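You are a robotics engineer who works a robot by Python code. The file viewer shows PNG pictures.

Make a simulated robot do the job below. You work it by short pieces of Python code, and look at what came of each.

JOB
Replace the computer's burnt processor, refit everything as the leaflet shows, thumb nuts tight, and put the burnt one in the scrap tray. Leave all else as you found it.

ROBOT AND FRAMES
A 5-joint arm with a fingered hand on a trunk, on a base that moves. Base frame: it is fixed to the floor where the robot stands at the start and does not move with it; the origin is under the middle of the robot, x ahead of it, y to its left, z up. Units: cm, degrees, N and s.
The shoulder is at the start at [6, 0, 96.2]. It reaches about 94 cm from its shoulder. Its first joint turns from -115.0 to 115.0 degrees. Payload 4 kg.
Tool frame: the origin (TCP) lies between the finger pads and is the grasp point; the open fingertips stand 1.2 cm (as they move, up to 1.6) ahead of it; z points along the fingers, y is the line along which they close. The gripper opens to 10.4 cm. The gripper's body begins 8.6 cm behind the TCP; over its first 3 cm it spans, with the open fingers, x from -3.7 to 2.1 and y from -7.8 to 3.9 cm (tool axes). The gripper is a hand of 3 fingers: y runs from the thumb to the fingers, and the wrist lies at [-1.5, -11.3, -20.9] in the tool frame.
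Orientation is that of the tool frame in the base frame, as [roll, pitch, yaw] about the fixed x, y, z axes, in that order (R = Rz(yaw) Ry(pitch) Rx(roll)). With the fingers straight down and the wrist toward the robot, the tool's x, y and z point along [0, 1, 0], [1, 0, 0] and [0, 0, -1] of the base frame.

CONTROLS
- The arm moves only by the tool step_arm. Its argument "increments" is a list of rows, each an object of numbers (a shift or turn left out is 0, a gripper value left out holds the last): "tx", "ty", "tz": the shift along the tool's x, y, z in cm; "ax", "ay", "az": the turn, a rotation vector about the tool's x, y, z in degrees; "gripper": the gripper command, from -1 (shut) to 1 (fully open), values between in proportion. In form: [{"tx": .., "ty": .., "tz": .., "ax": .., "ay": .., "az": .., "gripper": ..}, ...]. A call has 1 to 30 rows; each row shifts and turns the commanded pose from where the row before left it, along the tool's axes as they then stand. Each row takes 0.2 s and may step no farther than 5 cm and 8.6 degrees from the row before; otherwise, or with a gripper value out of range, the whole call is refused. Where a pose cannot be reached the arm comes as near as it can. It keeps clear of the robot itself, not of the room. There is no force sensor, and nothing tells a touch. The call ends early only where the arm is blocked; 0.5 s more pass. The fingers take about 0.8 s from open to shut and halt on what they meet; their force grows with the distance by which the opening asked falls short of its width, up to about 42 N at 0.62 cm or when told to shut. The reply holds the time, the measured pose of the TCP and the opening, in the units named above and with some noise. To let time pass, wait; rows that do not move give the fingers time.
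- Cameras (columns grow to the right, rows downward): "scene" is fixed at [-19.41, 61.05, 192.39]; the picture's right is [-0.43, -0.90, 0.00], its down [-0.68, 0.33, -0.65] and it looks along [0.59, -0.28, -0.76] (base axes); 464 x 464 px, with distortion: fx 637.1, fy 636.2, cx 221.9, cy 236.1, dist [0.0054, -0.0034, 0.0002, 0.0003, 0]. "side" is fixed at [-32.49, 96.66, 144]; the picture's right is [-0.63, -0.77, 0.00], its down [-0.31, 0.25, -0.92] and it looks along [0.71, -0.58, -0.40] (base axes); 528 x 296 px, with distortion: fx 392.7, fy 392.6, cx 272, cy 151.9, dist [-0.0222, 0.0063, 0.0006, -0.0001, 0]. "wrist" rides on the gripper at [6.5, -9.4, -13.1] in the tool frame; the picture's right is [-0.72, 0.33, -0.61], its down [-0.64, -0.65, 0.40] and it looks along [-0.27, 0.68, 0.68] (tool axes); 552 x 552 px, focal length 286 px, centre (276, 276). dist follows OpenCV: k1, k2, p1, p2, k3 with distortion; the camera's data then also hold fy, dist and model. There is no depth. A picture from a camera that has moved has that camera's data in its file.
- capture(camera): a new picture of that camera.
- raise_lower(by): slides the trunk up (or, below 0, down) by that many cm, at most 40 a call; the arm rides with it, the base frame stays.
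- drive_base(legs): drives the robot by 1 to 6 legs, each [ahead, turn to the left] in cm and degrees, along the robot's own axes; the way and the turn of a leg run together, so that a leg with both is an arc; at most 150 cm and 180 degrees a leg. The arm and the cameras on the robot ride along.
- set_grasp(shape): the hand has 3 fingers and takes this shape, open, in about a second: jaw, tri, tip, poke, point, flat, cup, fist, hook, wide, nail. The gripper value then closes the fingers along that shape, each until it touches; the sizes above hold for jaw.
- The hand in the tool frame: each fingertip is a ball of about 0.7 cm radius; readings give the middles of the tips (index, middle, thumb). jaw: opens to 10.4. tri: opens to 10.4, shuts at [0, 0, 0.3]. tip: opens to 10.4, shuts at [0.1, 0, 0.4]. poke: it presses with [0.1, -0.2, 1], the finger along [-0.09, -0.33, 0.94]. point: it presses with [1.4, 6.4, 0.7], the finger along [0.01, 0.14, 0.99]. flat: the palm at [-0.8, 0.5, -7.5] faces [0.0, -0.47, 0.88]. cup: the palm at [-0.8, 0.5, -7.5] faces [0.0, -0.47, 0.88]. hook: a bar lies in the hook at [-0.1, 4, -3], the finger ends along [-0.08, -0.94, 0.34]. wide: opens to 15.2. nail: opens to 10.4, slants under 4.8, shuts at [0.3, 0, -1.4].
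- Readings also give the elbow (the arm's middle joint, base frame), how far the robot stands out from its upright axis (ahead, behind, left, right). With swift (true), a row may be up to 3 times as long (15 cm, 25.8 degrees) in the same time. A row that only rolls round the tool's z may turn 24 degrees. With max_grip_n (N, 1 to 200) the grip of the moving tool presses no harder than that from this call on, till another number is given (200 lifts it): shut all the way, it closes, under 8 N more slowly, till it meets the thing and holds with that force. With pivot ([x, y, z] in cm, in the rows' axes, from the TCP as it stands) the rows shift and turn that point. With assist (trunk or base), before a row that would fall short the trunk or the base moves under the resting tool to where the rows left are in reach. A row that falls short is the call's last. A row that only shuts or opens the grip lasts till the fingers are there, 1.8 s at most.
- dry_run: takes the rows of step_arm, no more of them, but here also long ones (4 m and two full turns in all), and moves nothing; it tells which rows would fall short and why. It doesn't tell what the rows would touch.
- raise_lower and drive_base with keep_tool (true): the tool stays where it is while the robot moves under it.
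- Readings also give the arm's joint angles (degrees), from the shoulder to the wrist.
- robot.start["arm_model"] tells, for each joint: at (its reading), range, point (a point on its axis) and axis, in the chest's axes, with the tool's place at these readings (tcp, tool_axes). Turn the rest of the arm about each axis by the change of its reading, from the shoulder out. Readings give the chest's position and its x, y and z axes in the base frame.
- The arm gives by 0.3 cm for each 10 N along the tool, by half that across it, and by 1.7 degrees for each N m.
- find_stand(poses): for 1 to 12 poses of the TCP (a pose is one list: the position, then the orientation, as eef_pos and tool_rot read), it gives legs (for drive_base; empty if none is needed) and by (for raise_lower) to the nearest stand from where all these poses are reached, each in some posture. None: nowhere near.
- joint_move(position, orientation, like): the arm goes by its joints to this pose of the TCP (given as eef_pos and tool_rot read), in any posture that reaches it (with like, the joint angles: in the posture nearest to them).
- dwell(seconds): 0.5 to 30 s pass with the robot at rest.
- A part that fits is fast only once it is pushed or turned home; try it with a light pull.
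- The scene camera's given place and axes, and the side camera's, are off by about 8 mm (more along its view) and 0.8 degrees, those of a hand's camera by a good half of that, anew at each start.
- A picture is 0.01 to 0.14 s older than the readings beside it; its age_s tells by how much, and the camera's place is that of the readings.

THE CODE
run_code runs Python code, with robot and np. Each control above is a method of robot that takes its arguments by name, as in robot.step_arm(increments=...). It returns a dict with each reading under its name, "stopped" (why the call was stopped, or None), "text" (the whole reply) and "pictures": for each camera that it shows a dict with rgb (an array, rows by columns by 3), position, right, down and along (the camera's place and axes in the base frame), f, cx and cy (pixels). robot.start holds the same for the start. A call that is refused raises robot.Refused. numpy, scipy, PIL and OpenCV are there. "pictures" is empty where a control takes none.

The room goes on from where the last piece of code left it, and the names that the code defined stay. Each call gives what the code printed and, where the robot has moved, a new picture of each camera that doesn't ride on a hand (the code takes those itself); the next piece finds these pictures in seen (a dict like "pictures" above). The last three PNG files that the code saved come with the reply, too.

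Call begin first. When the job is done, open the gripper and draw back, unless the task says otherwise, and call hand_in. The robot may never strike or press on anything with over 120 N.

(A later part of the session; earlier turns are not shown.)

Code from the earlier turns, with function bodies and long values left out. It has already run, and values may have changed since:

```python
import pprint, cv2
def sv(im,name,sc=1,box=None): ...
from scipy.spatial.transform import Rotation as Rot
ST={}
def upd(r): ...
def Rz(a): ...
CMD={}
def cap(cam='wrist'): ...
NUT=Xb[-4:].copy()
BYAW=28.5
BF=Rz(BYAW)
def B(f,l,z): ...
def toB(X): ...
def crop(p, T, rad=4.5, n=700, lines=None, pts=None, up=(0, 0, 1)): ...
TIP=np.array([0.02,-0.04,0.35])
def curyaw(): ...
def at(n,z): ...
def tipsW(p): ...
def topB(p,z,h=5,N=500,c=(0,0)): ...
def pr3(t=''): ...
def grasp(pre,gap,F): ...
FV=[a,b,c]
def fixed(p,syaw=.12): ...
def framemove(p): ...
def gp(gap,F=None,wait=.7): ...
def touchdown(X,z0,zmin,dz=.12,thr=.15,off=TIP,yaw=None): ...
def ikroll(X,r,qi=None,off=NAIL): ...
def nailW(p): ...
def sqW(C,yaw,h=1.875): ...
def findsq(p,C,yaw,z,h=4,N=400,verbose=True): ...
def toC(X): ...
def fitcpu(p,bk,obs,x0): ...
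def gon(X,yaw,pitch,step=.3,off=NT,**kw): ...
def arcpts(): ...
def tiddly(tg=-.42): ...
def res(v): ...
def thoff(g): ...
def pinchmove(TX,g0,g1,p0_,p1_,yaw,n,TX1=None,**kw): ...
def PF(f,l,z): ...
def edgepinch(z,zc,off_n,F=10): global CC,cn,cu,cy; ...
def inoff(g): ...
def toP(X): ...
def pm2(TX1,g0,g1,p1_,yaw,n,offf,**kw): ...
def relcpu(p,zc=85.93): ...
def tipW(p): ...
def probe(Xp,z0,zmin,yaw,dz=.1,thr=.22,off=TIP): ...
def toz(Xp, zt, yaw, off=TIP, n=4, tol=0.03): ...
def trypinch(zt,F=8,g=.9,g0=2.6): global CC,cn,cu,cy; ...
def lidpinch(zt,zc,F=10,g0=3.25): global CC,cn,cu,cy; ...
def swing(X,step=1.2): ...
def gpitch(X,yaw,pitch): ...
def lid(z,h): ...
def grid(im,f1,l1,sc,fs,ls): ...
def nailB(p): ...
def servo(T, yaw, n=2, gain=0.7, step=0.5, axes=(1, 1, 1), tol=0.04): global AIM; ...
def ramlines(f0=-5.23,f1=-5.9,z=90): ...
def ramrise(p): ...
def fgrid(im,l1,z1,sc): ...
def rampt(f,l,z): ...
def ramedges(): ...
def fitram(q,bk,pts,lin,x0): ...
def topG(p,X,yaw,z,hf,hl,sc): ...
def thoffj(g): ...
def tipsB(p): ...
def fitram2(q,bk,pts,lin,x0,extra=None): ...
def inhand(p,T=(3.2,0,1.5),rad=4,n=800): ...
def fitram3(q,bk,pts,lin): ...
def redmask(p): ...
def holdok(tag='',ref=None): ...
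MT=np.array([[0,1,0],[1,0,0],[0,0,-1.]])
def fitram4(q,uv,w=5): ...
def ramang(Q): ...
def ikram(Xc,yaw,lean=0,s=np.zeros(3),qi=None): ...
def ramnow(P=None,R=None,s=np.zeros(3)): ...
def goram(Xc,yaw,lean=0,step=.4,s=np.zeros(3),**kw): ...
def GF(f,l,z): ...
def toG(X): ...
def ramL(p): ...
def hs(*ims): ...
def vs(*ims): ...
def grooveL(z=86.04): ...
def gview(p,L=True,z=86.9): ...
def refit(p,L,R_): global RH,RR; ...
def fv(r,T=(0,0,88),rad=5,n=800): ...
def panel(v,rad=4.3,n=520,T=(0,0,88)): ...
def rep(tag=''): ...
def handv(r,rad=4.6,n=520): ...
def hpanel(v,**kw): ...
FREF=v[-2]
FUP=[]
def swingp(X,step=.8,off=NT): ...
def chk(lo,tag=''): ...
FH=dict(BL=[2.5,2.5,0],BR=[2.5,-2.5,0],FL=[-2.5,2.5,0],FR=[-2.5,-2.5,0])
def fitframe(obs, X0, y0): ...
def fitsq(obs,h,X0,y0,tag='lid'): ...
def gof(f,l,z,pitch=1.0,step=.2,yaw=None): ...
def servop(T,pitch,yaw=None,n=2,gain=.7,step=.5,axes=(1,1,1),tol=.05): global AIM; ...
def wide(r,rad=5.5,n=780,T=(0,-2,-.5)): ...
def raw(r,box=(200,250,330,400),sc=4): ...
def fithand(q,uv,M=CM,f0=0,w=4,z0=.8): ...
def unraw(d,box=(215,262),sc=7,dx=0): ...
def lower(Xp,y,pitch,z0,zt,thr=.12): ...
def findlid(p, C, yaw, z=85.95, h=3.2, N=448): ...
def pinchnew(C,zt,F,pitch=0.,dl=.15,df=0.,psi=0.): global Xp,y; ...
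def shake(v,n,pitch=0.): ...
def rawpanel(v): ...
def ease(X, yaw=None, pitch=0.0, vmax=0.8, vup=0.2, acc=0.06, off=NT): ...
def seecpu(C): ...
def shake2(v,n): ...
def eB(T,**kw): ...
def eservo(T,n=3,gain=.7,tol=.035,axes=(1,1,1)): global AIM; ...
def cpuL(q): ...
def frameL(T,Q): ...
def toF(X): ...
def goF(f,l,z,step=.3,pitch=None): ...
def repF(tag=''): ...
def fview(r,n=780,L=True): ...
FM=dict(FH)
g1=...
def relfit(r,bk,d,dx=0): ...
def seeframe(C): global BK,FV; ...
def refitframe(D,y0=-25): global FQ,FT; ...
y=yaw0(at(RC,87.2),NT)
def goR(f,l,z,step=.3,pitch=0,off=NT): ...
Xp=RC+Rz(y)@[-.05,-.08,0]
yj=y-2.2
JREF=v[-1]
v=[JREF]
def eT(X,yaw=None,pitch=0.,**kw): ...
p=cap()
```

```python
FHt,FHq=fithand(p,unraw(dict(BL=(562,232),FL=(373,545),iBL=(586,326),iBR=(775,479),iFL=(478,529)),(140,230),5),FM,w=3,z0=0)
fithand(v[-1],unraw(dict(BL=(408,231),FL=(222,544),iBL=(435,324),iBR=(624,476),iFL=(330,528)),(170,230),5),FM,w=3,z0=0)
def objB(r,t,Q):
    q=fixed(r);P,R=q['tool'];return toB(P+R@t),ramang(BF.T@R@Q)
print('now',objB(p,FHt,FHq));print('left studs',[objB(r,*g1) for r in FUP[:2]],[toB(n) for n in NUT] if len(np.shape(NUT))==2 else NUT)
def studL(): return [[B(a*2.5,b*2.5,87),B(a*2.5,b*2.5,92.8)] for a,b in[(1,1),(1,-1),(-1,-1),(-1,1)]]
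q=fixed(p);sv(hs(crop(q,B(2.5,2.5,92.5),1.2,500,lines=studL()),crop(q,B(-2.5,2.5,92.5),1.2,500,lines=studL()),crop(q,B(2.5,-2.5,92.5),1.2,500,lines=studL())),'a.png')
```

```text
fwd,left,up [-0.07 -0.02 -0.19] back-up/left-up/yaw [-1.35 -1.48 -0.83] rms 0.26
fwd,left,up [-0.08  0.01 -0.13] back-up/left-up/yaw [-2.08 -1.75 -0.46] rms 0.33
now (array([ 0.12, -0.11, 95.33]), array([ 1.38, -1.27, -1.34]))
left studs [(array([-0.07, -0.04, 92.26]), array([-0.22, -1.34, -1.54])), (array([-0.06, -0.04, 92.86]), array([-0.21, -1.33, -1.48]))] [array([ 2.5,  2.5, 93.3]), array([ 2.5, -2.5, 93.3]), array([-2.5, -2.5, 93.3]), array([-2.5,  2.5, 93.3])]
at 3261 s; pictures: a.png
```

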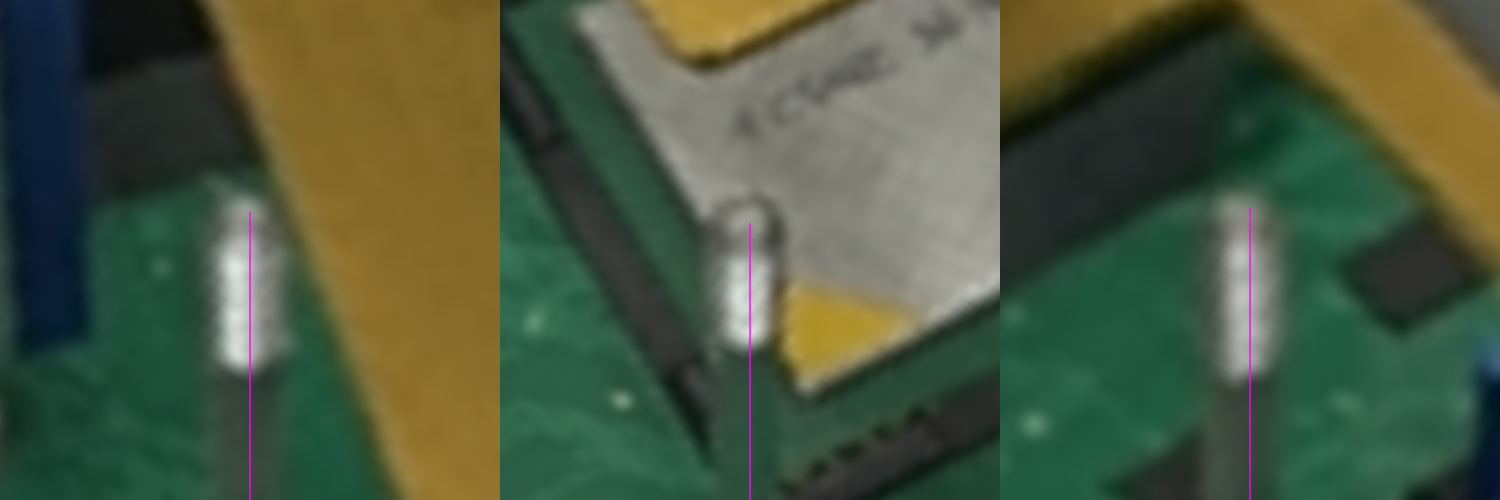

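```python
OH=np.array([0.,-.07,.17]);OQ=MT@Rz(-.65)@Rot.from_euler('yx',[1.7,-1.6],degrees=True).as_matrix()
OAIM=np.array([-.1,.1,-.2]);OY=BYAW+1.0;OP=1.5
def oB(T,step=.3): gon(B(*(np.array(T)+OAIM)),OY,OP,step=step,off=OH)
def oservo(T,n=3,gain=.7,tol=.03,axes=(1,1,1),step=.3):
    global OAIM
    for k in range(n):
        oB(T,step);p=cap();X,a=objB(p,OH,OQ);e=(X-T)*axes;print('  obj',X,a,ST['finger_gap'])
        if np.abs(e).max()<tol:break
        OAIM=OAIM-gain*np.clip(e,-.3,.3)
    return p
def holeL(q,r=.235,dz=0):
    P,R=q['tool'];th=np.linspace(0,2*np.pi,25)
    return [[P+R@(OH+OQ@(np.array(h)+[r*np.cos(t),r*np.sin(t),dz])) for t in th] for h in FH.values()]
def sview(p,z=93,L=True,rad=1.0,r=.235):
    q=fixed(p);ln=studL()+holeL(q,r) if L else None
    return hs(*[crop(q,B(a*2.5,b*2.5,z),rad,500,lines=ln) for a,b in[(1,1),(-1,1),(1,-1)]])
oservo([0,0,94],1);p=oservo([0,0,93.4],4,axes=(1,1,.6))
sv(vs(sview(p),sview(p,L=False)),'a.png')
```

```text
obj [ 0.01  0.1  94.08] [ 0.28 -2.12 -0.  ] 5.51
  obj [ 0.07  0.13 93.39] [ 0.39 -2.13 -0.02] 5.51
  obj [-0.04  0.06 93.26] [ 0.36 -2.16 -0.04] 5.51
  obj [-0.08 -0.   93.28] [ 0.31 -2.21 -0.07] 5.51
  obj [ 0.14 -0.09 93.42] [ 0.38 -2.17 -0.09] 5.51
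at 3264 s; pictures: scene, side, a.png
```

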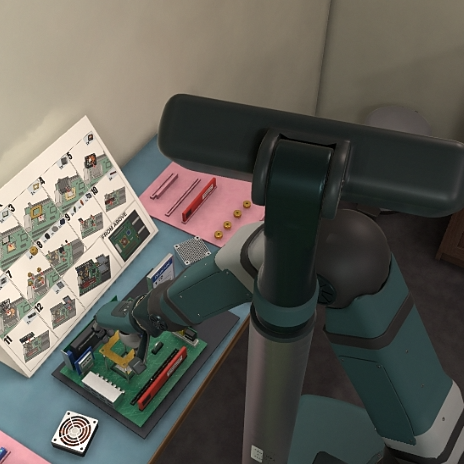

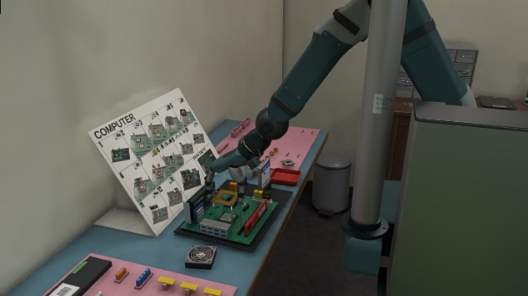

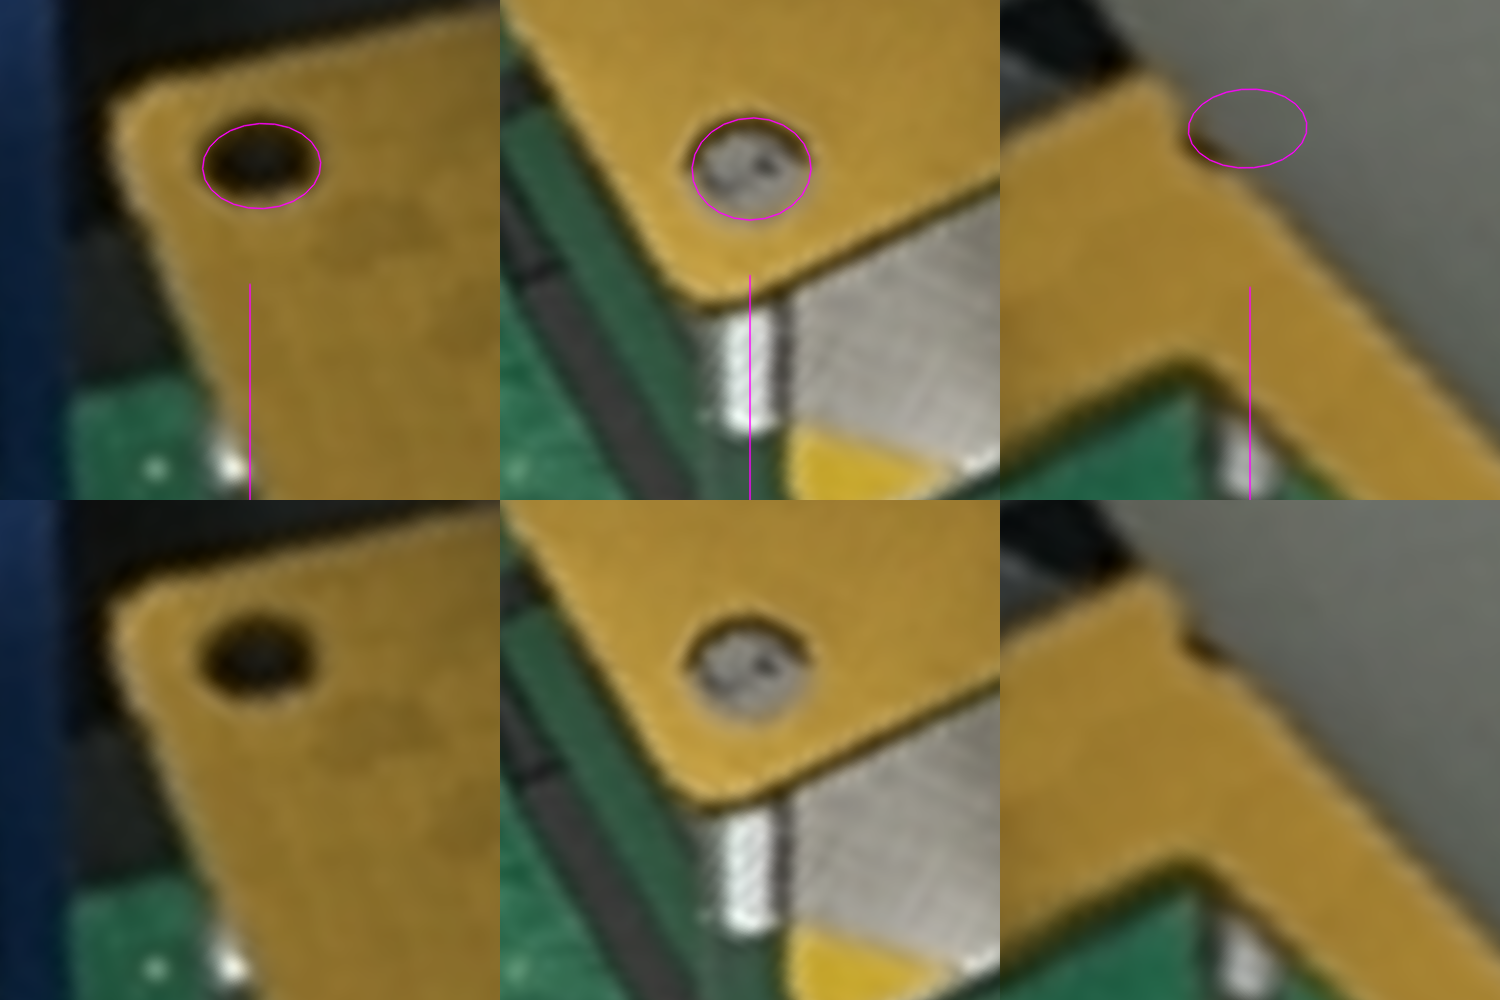

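```python
def orep(tag=''):
    p=cap();X,a=objB(p,OH,OQ);orep.X=X;orep.e=(p['tool'][0]-CMD['p'])@BF;print(tag,'obj',X,a,'err',orep.e,ST['finger_gap']);return p
for k in range(4):
    oB([0,0,93.22-.01*k]);p=orep()
    e=orep.X[:2]
    if np.abs(e).max()<.055:break
    OAIM[:2]-=.5*np.clip(e,-.15,.15)
v=[p]
if np.abs(e).max()<.08:
    for z in(93.0,92.8,92.55):
        oB([0,0,z],.1);p=orep(z);v.append(p)
        if orep.e[2]>.42:break
sv(vs(*[sview(r,92.8,False,1.2) for r in(v[0],v[-2] if len(v)>1 else v[0],v[-1])]),'a.png')
```

```text
obj [ 0.02  0.01 93.25] [ 0.4  -2.15 -0.04] err [-0.08 -0.01  0.29] 5.51
93.0 obj [-0.   -0.   93.09] [ 0.38 -2.15 -0.06] err [-0.    0.02  0.37] 5.51
92.8 obj [-0.05  0.08 92.87] [ 0.34 -2.1   0.  ] err [-0.08  0.1   0.28] 5.51
92.55 obj [ 0.02 -0.04 92.64] [ 0.39 -2.19 -0.08] err [-0.02  0.06  0.37] 5.51
at 3267 s; pictures: scene, side, a.png
```

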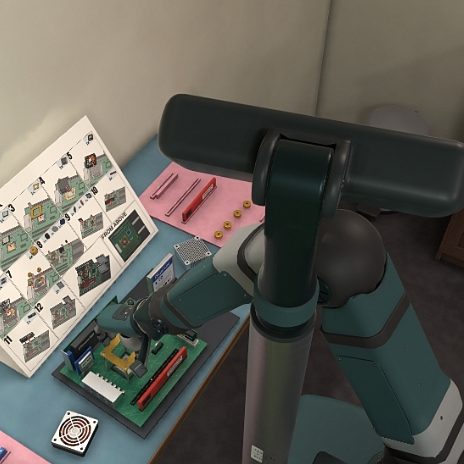

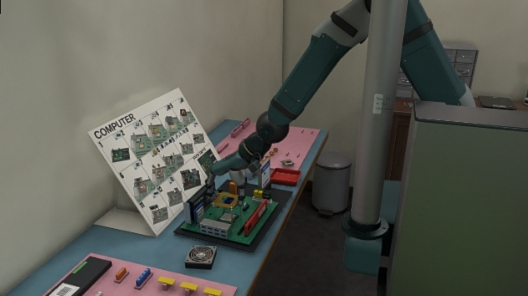

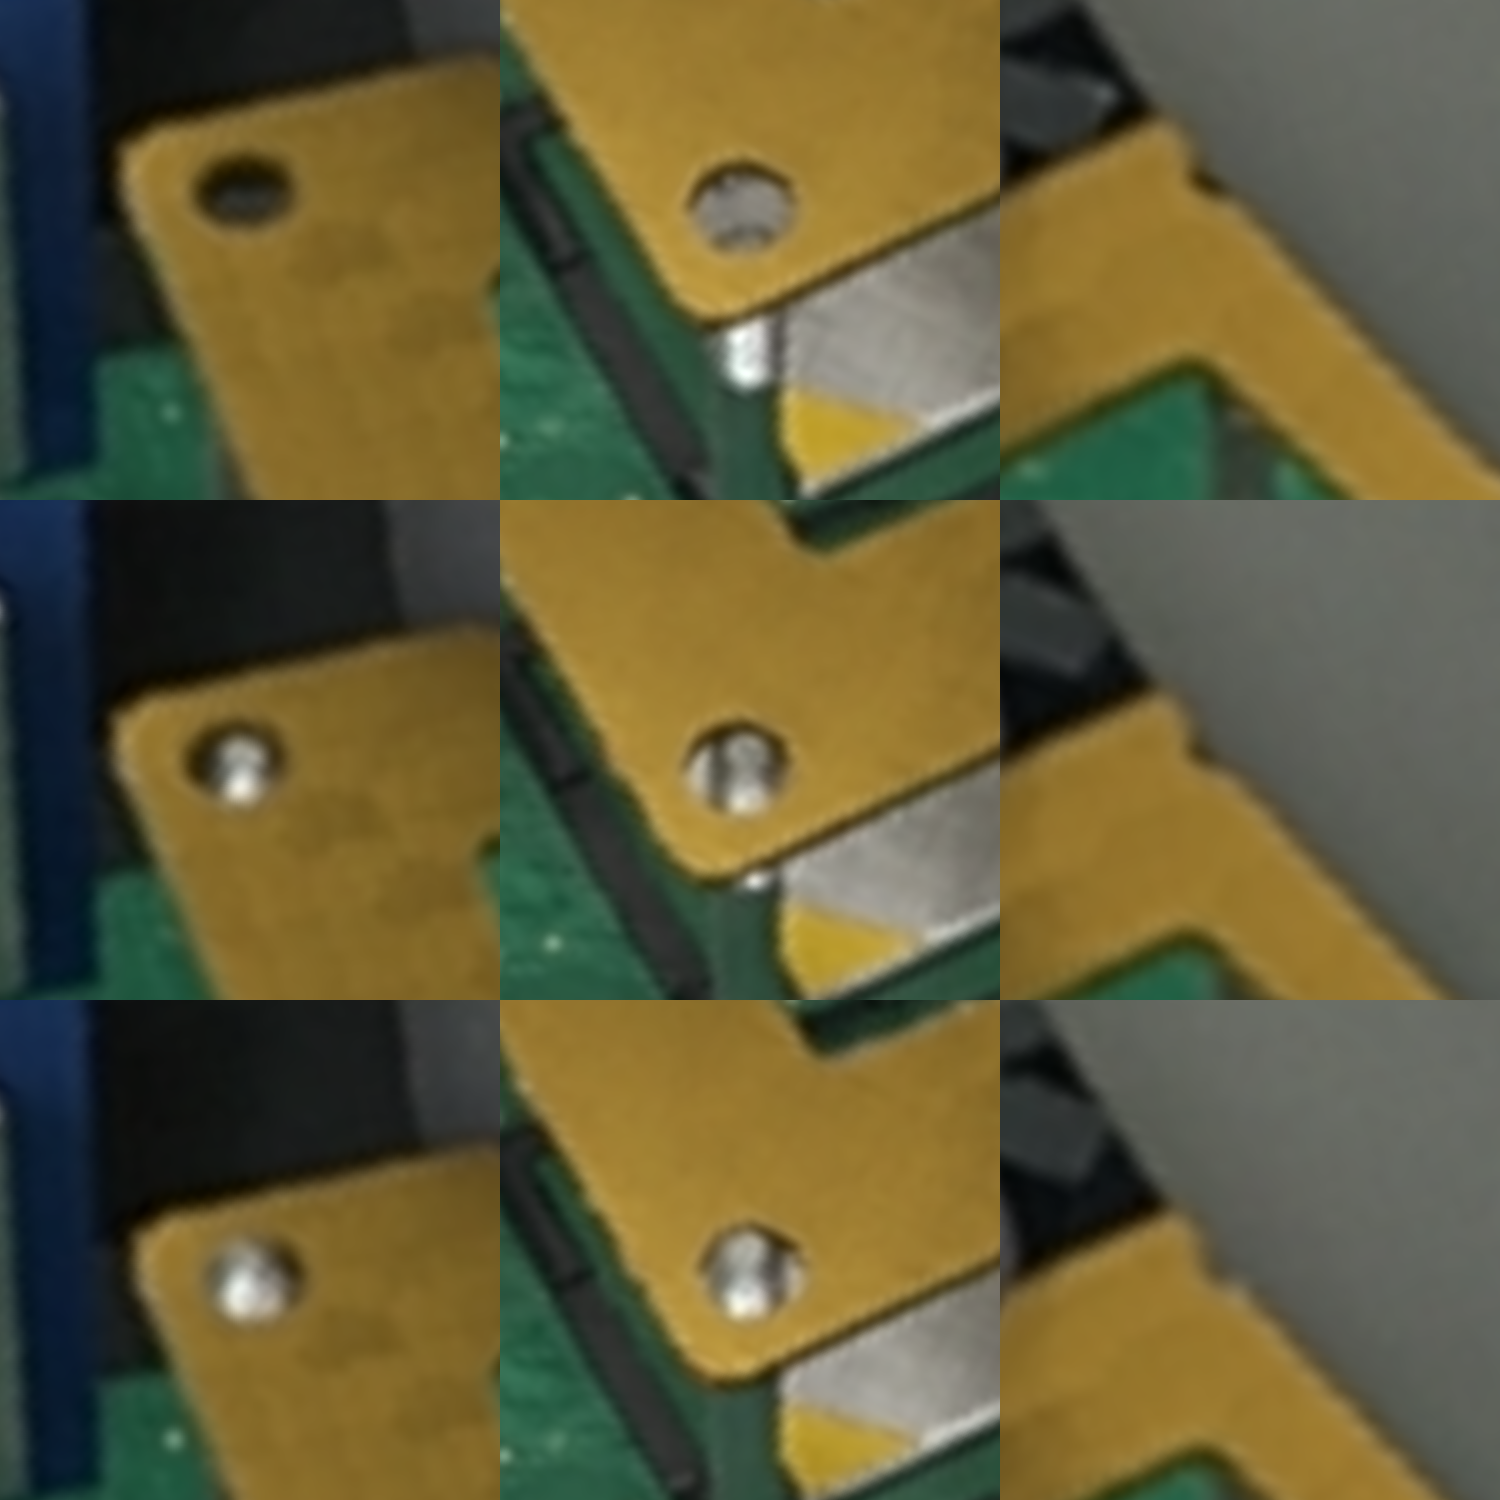

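```python
v=[]
for z in(92.1,91.5,90.8,90.1,89.4,88.8,88.45):
    oB([0,0,z],.2);p=orep(z);v.append(p);OAIM[:2]-=.4*np.clip(orep.X[:2],-.12,.12)
    if orep.e[2]>.62 or ST['finger_gap']<5.3:break
sv(panel([v[0]]+v[-2:],4.6,T=(0,0,89)),'a.png')
```

```text
92.1 obj [ 0.04 -0.01 92.19] [ 0.36 -2.13 -0.04] err [0.06 0.05 0.3 ] 5.51
91.5 obj [-0.03 -0.04 91.62] [ 0.32 -2.13 -0.06] err [0.04 0.03 0.33] 5.51
90.8 obj [ 0.01 -0.04 90.91] [ 0.42 -2.15 -0.07] err [-0.07 -0.    0.29] 5.51
90.1 obj [ 0.01  0.05 90.18] [ 0.29 -2.18 -0.02] err [-0.03  0.06  0.3 ] 5.51
89.4 obj [-0.05  0.06 89.54] [ 0.37 -2.14 -0.04] err [-0.05  0.12  0.38] 5.51
88.8 obj [-0.04  0.04 88.97] [ 0.35 -2.17 -0.04] err [-0.01  0.1   0.41] 5.51
88.45 obj [-0.01  0.02 88.55] [ 0.36 -2.16 -0.05] err [-0.09  0.05  0.33] 5.49
at 3274 s; pictures: scene, side, a.png
```

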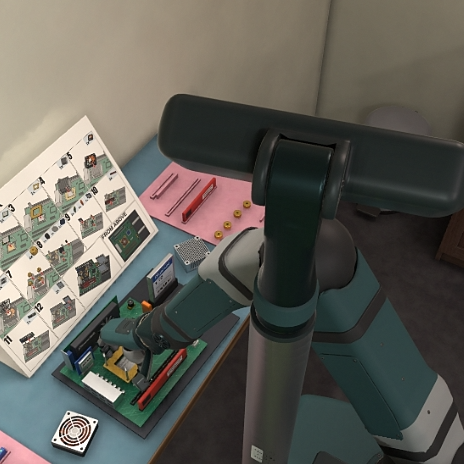

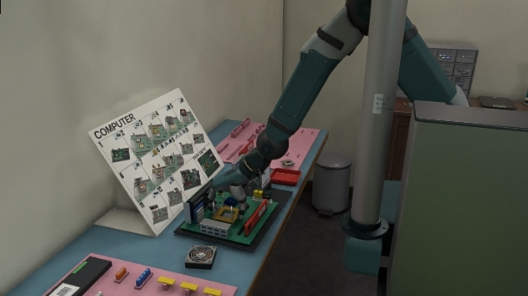

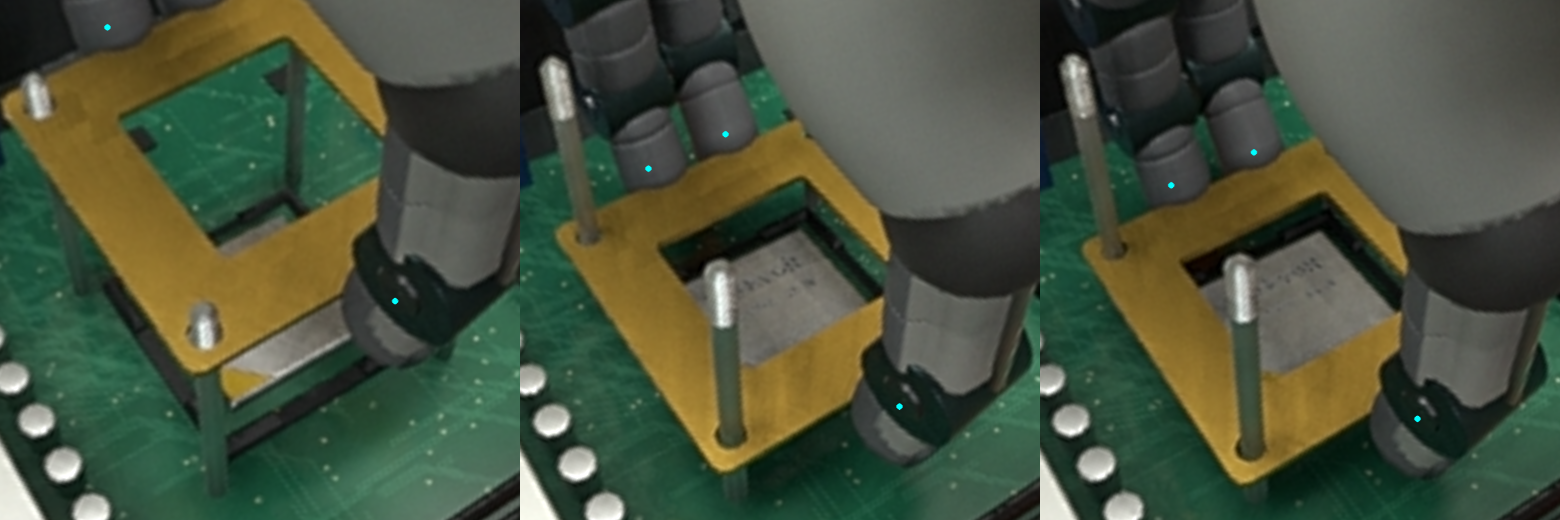

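```python
import inspect, linecache
p=orep('now');print(tipsB(p));print(OH,OQ,OAIM,OY,OP)
sv(hs(crop(p,B(0,0,88),5,700),cv2.resize(p['rgb'],(700,700))),'a.png')
```

```text
now obj [-0.02  0.02 88.55] [ 0.36 -2.16 -0.06] err [-0.09  0.05  0.33] 5.49
[array([ 3.57,  0.74, 88.39]), array([ 3.55, -1.18, 88.36]), array([-3.45, -0.02, 88.34])]
[ 0.   -0.07  0.17] [[-0.01  1.    0.03]
 [ 1.    0.01  0.03]
 [ 0.03  0.03 -1.  ]] [-0.15 -0.07 -0.15] 30.07 1.5
at 3274 s; pictures: a.png
```

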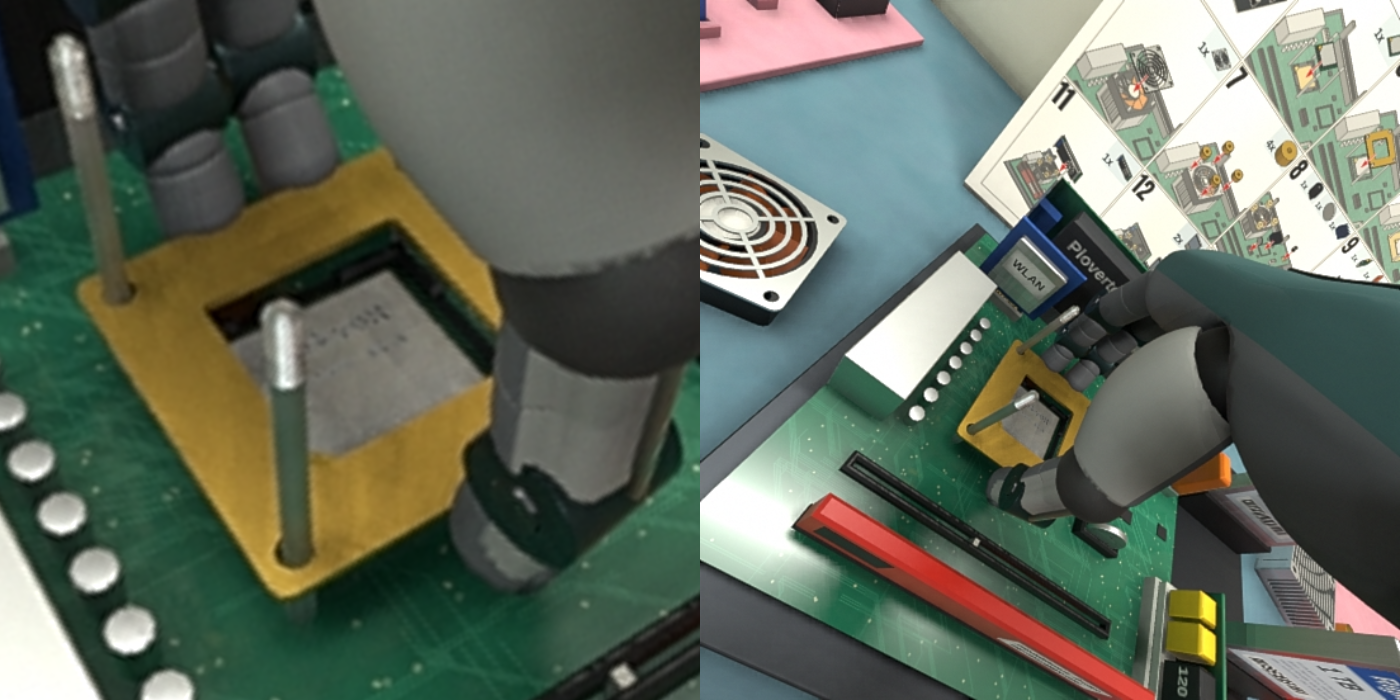

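```python
for z in (88.25,88.1,87.95):
    oB([0,0,z],.15);p=orep(z);print(np.round(tipsB(p),2).tolist())
    if orep.e[2]>.5:break
sv(hs(crop(p,B(0,0,88),5,700),cv2.resize(p['rgb'],(700,700))),'a.png')
```

```text
88.25 obj [-0.03  0.09 88.35] [ 0.33 -2.16 -0.04] err [-0.06  0.09  0.37] 5.5
[[3.55, 0.81, 88.2], [3.54, -1.11, 88.17], [-3.47, 0.05, 88.14]]
88.1 obj [ 0.01 -0.01 88.11] [ 0.35 -2.16 -0.06] err [-0.01  0.06  0.27] 5.5
[[3.6, 0.71, 87.96], [3.58, -1.21, 87.93], [-3.43, -0.14, 87.86]]
87.95 obj [ 0.02  0.03 88.07] [ 0.31 -2.16 -0.06] err [-0.02  0.13  0.36] 5.5
[[3.6, 0.74, 87.92], [3.58, -1.18, 87.89], [-3.43, -0.1, 87.82]]
at 3277 s; pictures: scene, side, a.png
```

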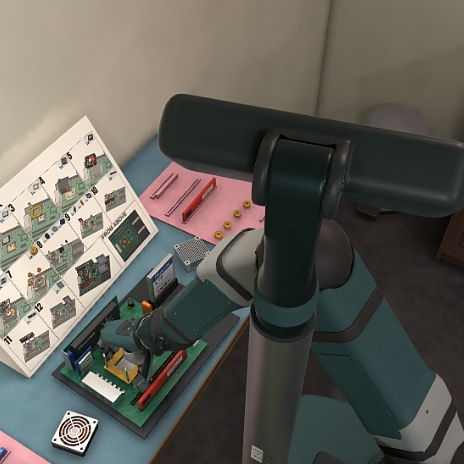

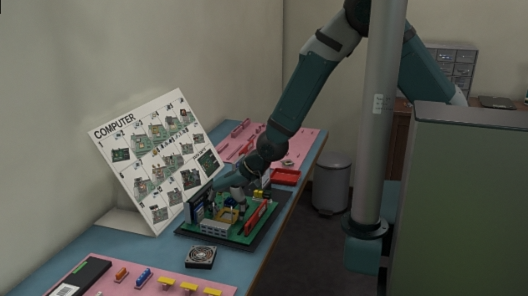

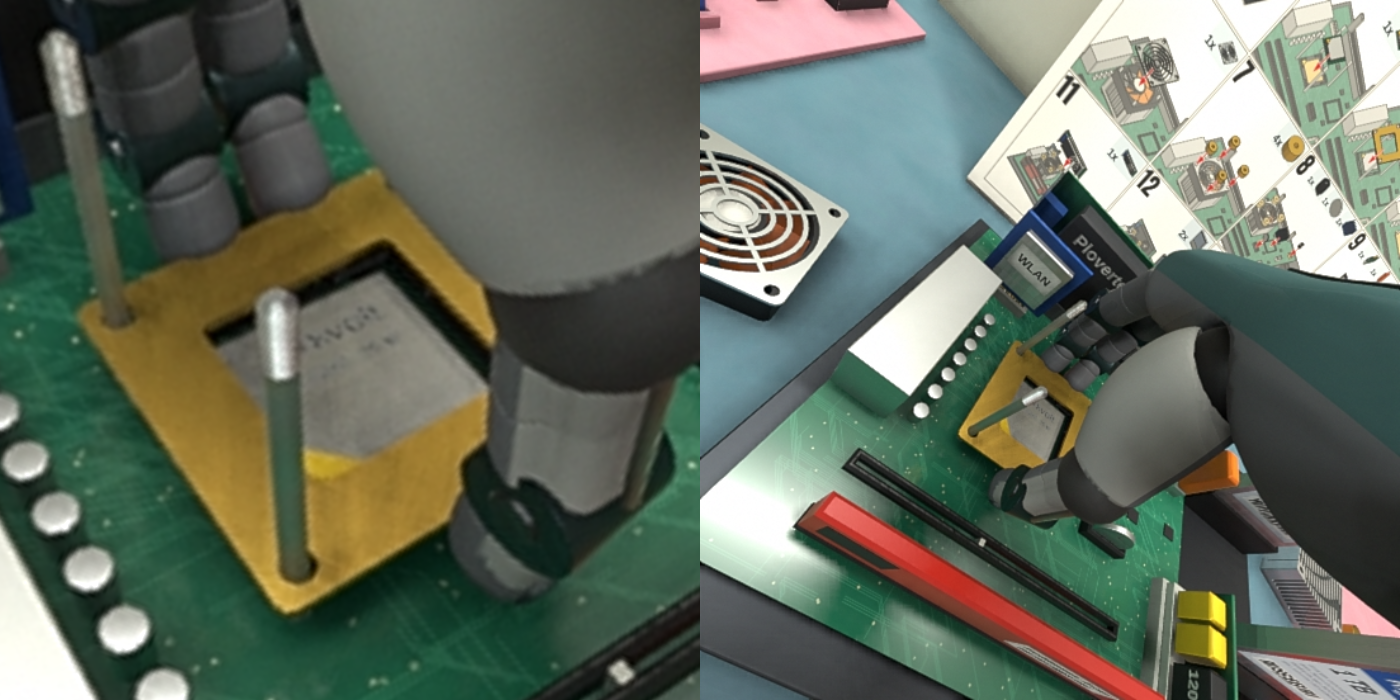

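```python
for z in (87.8,87.7):
    oB([0,0,z],.1);p=orep(z);print(np.round(tipsB(p),2).tolist())
    if orep.e[2]>.45:break
a=crop(p,B(0,0,88),5,700)
gp(5.9);gp(6.7)
p=cap();print(np.round(tipsB(p),2).tolist())
sv(hs(a,crop(p,B(0,0,88),5,700)),'a.png')
```

```text
87.8 obj [ 0.03  0.03 87.96] [ 0.35 -2.16 -0.05] err [-0.    0.13  0.48] 5.5
[[3.62, 0.75, 87.81], [3.6, -1.17, 87.78], [-3.41, -0.1, 87.71]]
[[4.08, 0.69, 87.76], [4.04, -1.02, 87.77], [-4.16, 0.14, 87.77]]
at 3281 s; pictures: scene, side, a.png
```

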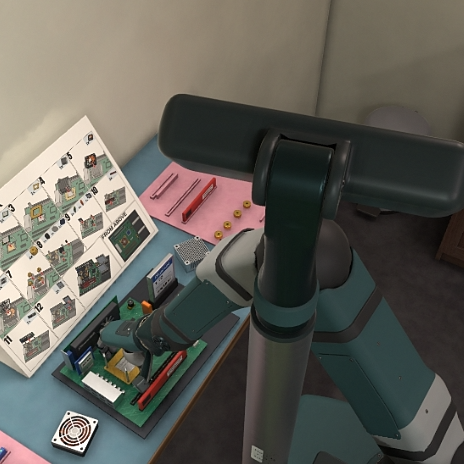

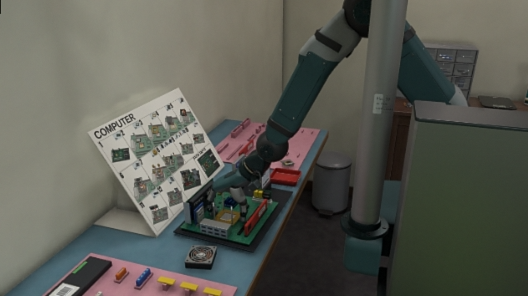

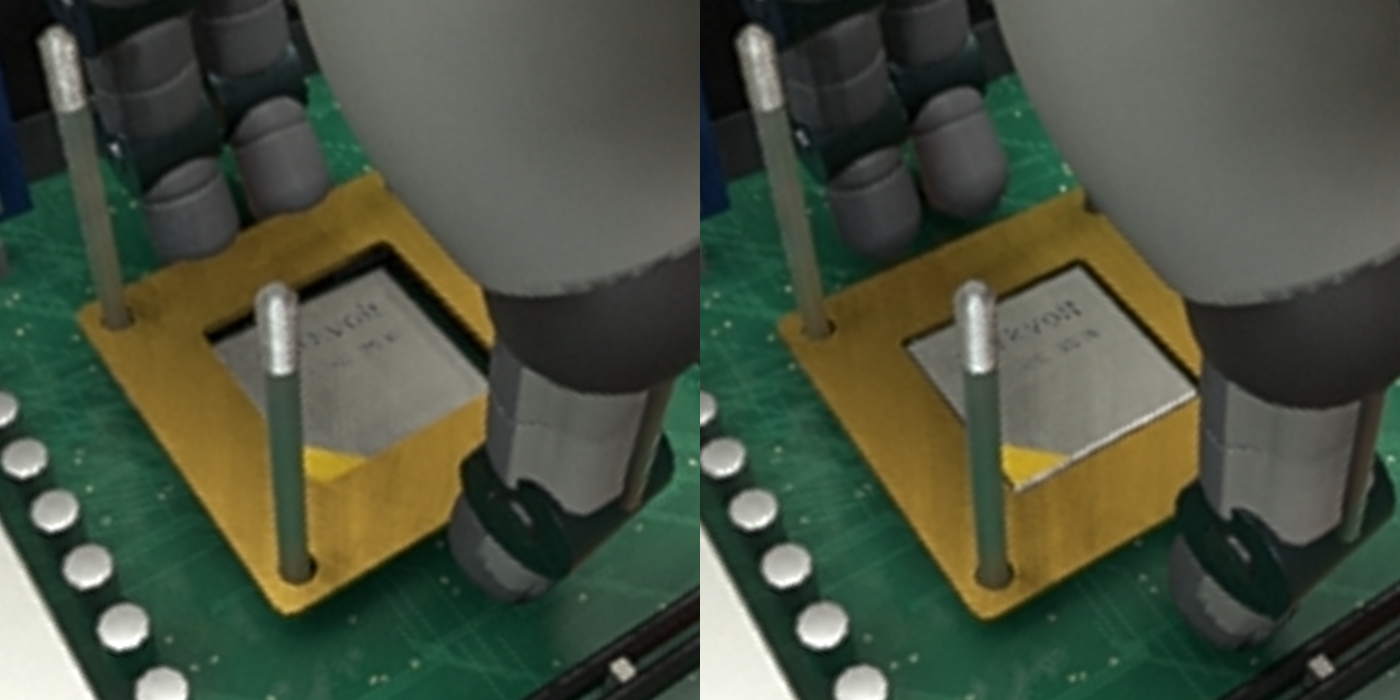

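```python
V=[]
for z in (89.4,91,94.5):
    eT(B(0,0,z));p=cap();V.append(p)
FRSEAT=V
for n in ['HR','FR','HSPUT','FANPUT','RAMPUT','BCPUT','HSV','SLOTV','RREF']:
    o=globals().get(n);print(n,type(o),list(o.keys()) if isinstance(o,dict) else len(o))
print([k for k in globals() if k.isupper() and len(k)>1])
sv(hs(*[topB(p,87.55,4.5,460) for p in V]),'a.png')
```

```text
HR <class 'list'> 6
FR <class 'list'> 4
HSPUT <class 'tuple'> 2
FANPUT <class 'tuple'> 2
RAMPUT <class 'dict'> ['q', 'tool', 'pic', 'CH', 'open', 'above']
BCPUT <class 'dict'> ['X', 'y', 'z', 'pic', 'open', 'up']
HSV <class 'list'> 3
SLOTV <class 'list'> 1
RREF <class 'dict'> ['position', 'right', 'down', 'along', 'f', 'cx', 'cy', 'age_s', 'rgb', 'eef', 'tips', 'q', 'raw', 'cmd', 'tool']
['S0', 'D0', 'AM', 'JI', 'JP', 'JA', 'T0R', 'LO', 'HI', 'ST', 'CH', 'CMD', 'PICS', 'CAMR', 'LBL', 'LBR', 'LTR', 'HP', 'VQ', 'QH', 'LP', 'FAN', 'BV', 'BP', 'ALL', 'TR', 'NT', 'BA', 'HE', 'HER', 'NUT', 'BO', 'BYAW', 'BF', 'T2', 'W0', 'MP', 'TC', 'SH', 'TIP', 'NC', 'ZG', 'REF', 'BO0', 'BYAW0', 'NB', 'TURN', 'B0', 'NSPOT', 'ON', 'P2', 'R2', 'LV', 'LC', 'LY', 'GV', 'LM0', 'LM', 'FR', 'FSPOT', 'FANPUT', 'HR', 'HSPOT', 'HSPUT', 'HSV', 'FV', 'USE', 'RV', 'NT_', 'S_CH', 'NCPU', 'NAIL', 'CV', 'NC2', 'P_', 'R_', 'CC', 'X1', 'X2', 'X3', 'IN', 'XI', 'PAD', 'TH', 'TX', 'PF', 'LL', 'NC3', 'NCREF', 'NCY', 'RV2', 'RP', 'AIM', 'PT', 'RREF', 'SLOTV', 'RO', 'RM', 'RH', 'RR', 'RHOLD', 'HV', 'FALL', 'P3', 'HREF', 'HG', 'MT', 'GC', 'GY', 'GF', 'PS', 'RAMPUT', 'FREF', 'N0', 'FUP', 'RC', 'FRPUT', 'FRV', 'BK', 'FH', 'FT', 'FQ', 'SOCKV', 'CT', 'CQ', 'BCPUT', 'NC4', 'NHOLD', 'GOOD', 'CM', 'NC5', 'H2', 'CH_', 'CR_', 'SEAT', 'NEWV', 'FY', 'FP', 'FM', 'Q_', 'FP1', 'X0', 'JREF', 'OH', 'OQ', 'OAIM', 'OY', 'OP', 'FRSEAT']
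at 3287 s; pictures: scene, side, a.png
```

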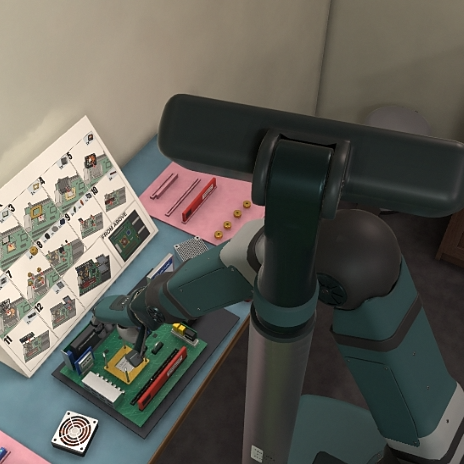

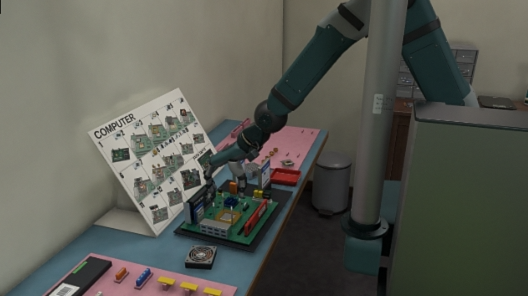

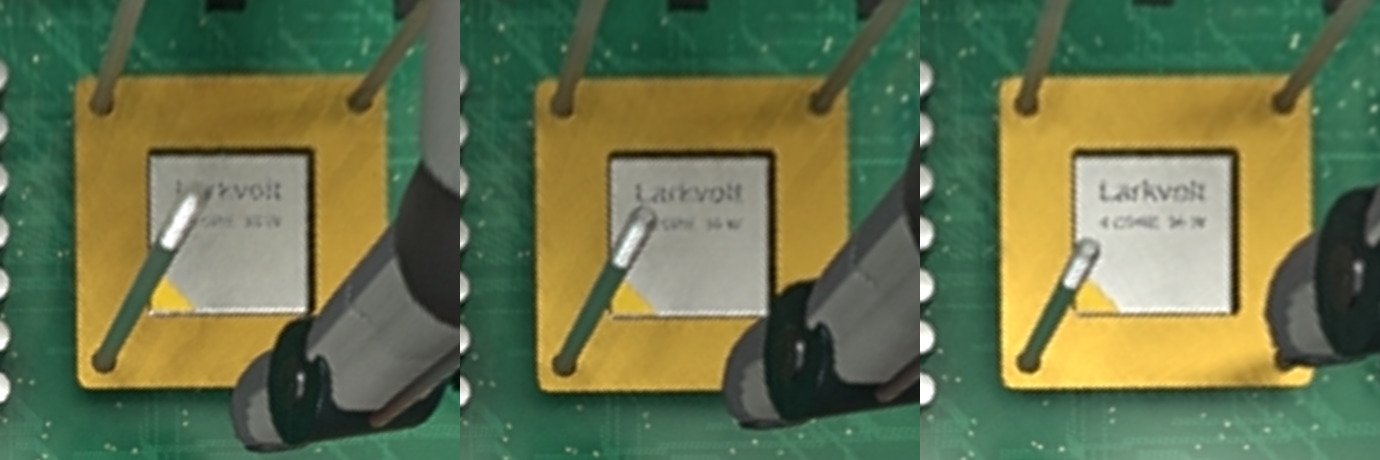

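```python
print(type(FV),len(FV),type(FREF))
for i,p in enumerate(FV): print(i,toB(p['tool'][0]).round(2))
print(toB(FREF['tool'][0]) if isinstance(FREF,dict) else [toB(p['tool'][0]) for p in FREF])
ref=FREF if isinstance(FREF,dict) else FREF[0]
sv(vs(hs(topB(FV[0],87.55,4.5,460),topB(FV[-1],87.55,4.5,460),topB(ref,87.55,4.5,460)),hs(*[topB(p,87.55,4.5,460) for p in FRSEAT])),'a.png')
keys=sorted([k for k in linecache.cache if k.startswith('code')],key=lambda s:int(s[4:]))
print(len(keys))
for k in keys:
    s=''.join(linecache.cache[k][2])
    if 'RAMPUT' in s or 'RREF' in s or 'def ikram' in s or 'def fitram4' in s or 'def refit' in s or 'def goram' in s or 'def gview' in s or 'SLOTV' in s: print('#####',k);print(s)
```

```text
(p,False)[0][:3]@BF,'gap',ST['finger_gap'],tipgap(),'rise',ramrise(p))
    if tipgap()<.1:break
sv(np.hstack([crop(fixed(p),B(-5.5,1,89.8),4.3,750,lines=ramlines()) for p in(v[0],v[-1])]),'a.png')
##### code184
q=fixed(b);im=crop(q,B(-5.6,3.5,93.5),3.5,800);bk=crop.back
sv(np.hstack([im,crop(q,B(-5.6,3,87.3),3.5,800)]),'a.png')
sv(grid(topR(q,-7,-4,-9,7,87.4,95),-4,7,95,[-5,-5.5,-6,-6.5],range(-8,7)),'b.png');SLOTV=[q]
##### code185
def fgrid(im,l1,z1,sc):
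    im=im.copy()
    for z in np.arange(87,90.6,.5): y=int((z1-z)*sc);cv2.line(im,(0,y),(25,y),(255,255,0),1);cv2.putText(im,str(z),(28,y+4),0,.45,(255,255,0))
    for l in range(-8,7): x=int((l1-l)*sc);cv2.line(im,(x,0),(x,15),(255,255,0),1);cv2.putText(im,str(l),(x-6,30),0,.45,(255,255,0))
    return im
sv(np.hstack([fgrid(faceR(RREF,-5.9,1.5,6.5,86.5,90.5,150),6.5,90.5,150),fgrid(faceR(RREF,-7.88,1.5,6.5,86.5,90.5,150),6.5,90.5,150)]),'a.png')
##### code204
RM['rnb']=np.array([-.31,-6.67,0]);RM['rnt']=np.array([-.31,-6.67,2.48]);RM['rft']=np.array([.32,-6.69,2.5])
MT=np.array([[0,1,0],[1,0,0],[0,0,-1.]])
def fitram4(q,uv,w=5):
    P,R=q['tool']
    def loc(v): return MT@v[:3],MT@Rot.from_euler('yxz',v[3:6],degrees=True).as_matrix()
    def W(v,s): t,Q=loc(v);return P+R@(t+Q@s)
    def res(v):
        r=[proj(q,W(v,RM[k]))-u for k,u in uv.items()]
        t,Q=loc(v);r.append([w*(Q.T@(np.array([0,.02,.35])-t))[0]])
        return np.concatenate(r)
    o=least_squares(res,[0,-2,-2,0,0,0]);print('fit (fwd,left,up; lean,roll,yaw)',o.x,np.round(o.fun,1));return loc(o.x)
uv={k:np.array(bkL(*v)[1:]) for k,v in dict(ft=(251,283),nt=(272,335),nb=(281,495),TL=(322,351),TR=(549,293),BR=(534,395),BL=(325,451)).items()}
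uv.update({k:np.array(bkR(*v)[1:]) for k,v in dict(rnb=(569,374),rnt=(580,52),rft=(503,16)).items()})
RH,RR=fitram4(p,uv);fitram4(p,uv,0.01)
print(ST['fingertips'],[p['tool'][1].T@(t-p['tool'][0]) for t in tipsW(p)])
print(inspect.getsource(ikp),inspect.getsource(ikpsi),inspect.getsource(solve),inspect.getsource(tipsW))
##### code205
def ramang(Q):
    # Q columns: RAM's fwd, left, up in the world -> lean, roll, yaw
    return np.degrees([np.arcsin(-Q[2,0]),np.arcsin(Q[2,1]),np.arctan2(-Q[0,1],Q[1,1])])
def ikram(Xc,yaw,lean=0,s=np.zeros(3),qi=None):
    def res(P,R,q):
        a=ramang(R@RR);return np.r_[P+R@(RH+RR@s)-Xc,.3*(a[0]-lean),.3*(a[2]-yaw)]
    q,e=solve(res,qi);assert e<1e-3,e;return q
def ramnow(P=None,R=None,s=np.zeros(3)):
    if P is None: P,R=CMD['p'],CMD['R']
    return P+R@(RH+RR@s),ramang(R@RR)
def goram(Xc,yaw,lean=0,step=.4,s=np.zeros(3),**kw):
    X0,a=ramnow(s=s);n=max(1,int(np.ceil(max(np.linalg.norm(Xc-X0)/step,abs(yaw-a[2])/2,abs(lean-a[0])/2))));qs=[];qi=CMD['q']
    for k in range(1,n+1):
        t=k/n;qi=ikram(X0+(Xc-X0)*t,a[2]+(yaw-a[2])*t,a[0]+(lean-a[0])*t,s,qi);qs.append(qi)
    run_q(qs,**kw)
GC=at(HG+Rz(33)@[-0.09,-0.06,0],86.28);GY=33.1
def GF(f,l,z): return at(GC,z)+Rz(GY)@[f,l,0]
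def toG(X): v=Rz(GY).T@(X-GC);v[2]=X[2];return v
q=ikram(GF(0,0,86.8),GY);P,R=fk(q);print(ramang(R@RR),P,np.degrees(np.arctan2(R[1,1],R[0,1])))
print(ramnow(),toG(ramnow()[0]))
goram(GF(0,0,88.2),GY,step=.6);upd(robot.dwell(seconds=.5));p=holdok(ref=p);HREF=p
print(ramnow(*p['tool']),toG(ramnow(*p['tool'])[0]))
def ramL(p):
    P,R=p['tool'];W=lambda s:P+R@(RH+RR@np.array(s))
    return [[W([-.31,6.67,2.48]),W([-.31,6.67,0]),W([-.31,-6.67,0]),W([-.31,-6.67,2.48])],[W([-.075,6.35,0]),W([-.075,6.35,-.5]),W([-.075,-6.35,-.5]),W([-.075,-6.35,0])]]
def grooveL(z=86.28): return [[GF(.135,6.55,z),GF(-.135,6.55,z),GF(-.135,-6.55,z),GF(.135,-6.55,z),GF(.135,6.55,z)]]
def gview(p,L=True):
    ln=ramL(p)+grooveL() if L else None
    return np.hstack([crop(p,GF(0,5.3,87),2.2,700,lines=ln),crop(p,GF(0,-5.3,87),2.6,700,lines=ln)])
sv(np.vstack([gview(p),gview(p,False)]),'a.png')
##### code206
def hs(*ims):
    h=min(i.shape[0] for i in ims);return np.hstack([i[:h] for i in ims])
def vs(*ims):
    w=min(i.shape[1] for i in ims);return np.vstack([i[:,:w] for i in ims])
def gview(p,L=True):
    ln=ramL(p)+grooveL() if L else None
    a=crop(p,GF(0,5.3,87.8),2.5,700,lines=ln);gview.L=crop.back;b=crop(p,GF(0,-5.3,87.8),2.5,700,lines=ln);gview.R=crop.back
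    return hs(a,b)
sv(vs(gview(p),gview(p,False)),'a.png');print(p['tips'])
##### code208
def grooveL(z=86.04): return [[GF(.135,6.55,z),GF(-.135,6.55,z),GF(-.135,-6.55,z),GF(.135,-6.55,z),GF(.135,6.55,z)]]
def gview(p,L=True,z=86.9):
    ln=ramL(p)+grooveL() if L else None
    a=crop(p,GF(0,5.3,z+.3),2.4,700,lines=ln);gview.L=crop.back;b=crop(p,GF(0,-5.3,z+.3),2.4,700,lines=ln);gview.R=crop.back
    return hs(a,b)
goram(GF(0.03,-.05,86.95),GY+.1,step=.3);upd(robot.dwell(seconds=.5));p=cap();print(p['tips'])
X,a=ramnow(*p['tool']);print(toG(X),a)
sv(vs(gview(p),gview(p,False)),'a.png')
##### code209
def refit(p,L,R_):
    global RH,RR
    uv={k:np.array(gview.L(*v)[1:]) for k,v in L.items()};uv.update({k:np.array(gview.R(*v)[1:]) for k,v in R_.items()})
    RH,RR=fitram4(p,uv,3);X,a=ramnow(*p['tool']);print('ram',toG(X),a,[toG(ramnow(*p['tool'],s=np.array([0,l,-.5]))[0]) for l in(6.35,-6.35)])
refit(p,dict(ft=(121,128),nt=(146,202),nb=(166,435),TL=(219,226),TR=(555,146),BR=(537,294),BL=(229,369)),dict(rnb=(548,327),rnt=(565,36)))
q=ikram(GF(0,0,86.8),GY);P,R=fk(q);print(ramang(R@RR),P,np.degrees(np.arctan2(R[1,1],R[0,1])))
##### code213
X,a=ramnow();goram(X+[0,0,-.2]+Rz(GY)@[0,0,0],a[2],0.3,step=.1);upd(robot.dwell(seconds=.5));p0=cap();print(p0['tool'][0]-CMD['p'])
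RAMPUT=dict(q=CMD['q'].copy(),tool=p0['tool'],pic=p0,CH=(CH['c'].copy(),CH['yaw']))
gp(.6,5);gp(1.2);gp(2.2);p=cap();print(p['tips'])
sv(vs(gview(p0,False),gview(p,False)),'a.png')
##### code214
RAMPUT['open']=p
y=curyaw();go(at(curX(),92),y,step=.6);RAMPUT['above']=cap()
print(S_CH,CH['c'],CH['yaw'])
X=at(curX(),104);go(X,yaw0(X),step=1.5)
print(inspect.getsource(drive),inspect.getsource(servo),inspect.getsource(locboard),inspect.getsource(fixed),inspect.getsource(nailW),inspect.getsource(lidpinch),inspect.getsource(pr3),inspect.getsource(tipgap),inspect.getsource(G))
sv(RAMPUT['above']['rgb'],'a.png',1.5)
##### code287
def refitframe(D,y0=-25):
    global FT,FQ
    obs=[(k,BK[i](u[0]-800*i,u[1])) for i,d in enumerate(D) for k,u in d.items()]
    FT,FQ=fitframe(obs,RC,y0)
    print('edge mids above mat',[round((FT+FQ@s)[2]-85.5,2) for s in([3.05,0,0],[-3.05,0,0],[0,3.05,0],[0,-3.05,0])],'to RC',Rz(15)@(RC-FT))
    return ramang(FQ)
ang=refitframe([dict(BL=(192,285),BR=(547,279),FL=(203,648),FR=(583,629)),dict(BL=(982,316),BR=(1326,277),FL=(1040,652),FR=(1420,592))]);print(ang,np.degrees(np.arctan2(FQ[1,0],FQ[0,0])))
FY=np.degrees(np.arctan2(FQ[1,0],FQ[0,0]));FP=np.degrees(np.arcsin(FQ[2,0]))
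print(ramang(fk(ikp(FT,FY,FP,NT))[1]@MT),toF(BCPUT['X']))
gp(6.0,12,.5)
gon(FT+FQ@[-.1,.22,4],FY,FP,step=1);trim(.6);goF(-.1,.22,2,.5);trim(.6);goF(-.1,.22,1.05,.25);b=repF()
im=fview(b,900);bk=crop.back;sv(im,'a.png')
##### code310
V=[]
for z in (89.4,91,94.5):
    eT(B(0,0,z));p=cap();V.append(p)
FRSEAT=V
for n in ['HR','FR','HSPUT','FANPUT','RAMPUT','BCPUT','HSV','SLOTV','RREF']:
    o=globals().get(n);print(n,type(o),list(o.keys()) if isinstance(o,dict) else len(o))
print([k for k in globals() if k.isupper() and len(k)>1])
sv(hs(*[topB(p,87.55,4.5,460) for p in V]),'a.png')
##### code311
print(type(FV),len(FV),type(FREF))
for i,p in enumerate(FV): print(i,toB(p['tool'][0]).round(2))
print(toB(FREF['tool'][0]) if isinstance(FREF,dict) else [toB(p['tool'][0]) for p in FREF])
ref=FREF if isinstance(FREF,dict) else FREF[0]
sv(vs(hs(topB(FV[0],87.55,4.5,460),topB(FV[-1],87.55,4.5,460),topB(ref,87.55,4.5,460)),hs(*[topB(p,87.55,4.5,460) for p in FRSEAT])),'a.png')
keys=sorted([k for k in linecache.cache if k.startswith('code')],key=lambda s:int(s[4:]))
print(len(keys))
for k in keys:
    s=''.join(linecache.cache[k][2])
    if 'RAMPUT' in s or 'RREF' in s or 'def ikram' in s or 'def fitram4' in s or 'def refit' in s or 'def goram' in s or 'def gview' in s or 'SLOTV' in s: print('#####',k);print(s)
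at 3287 s; pictures: a.png
```

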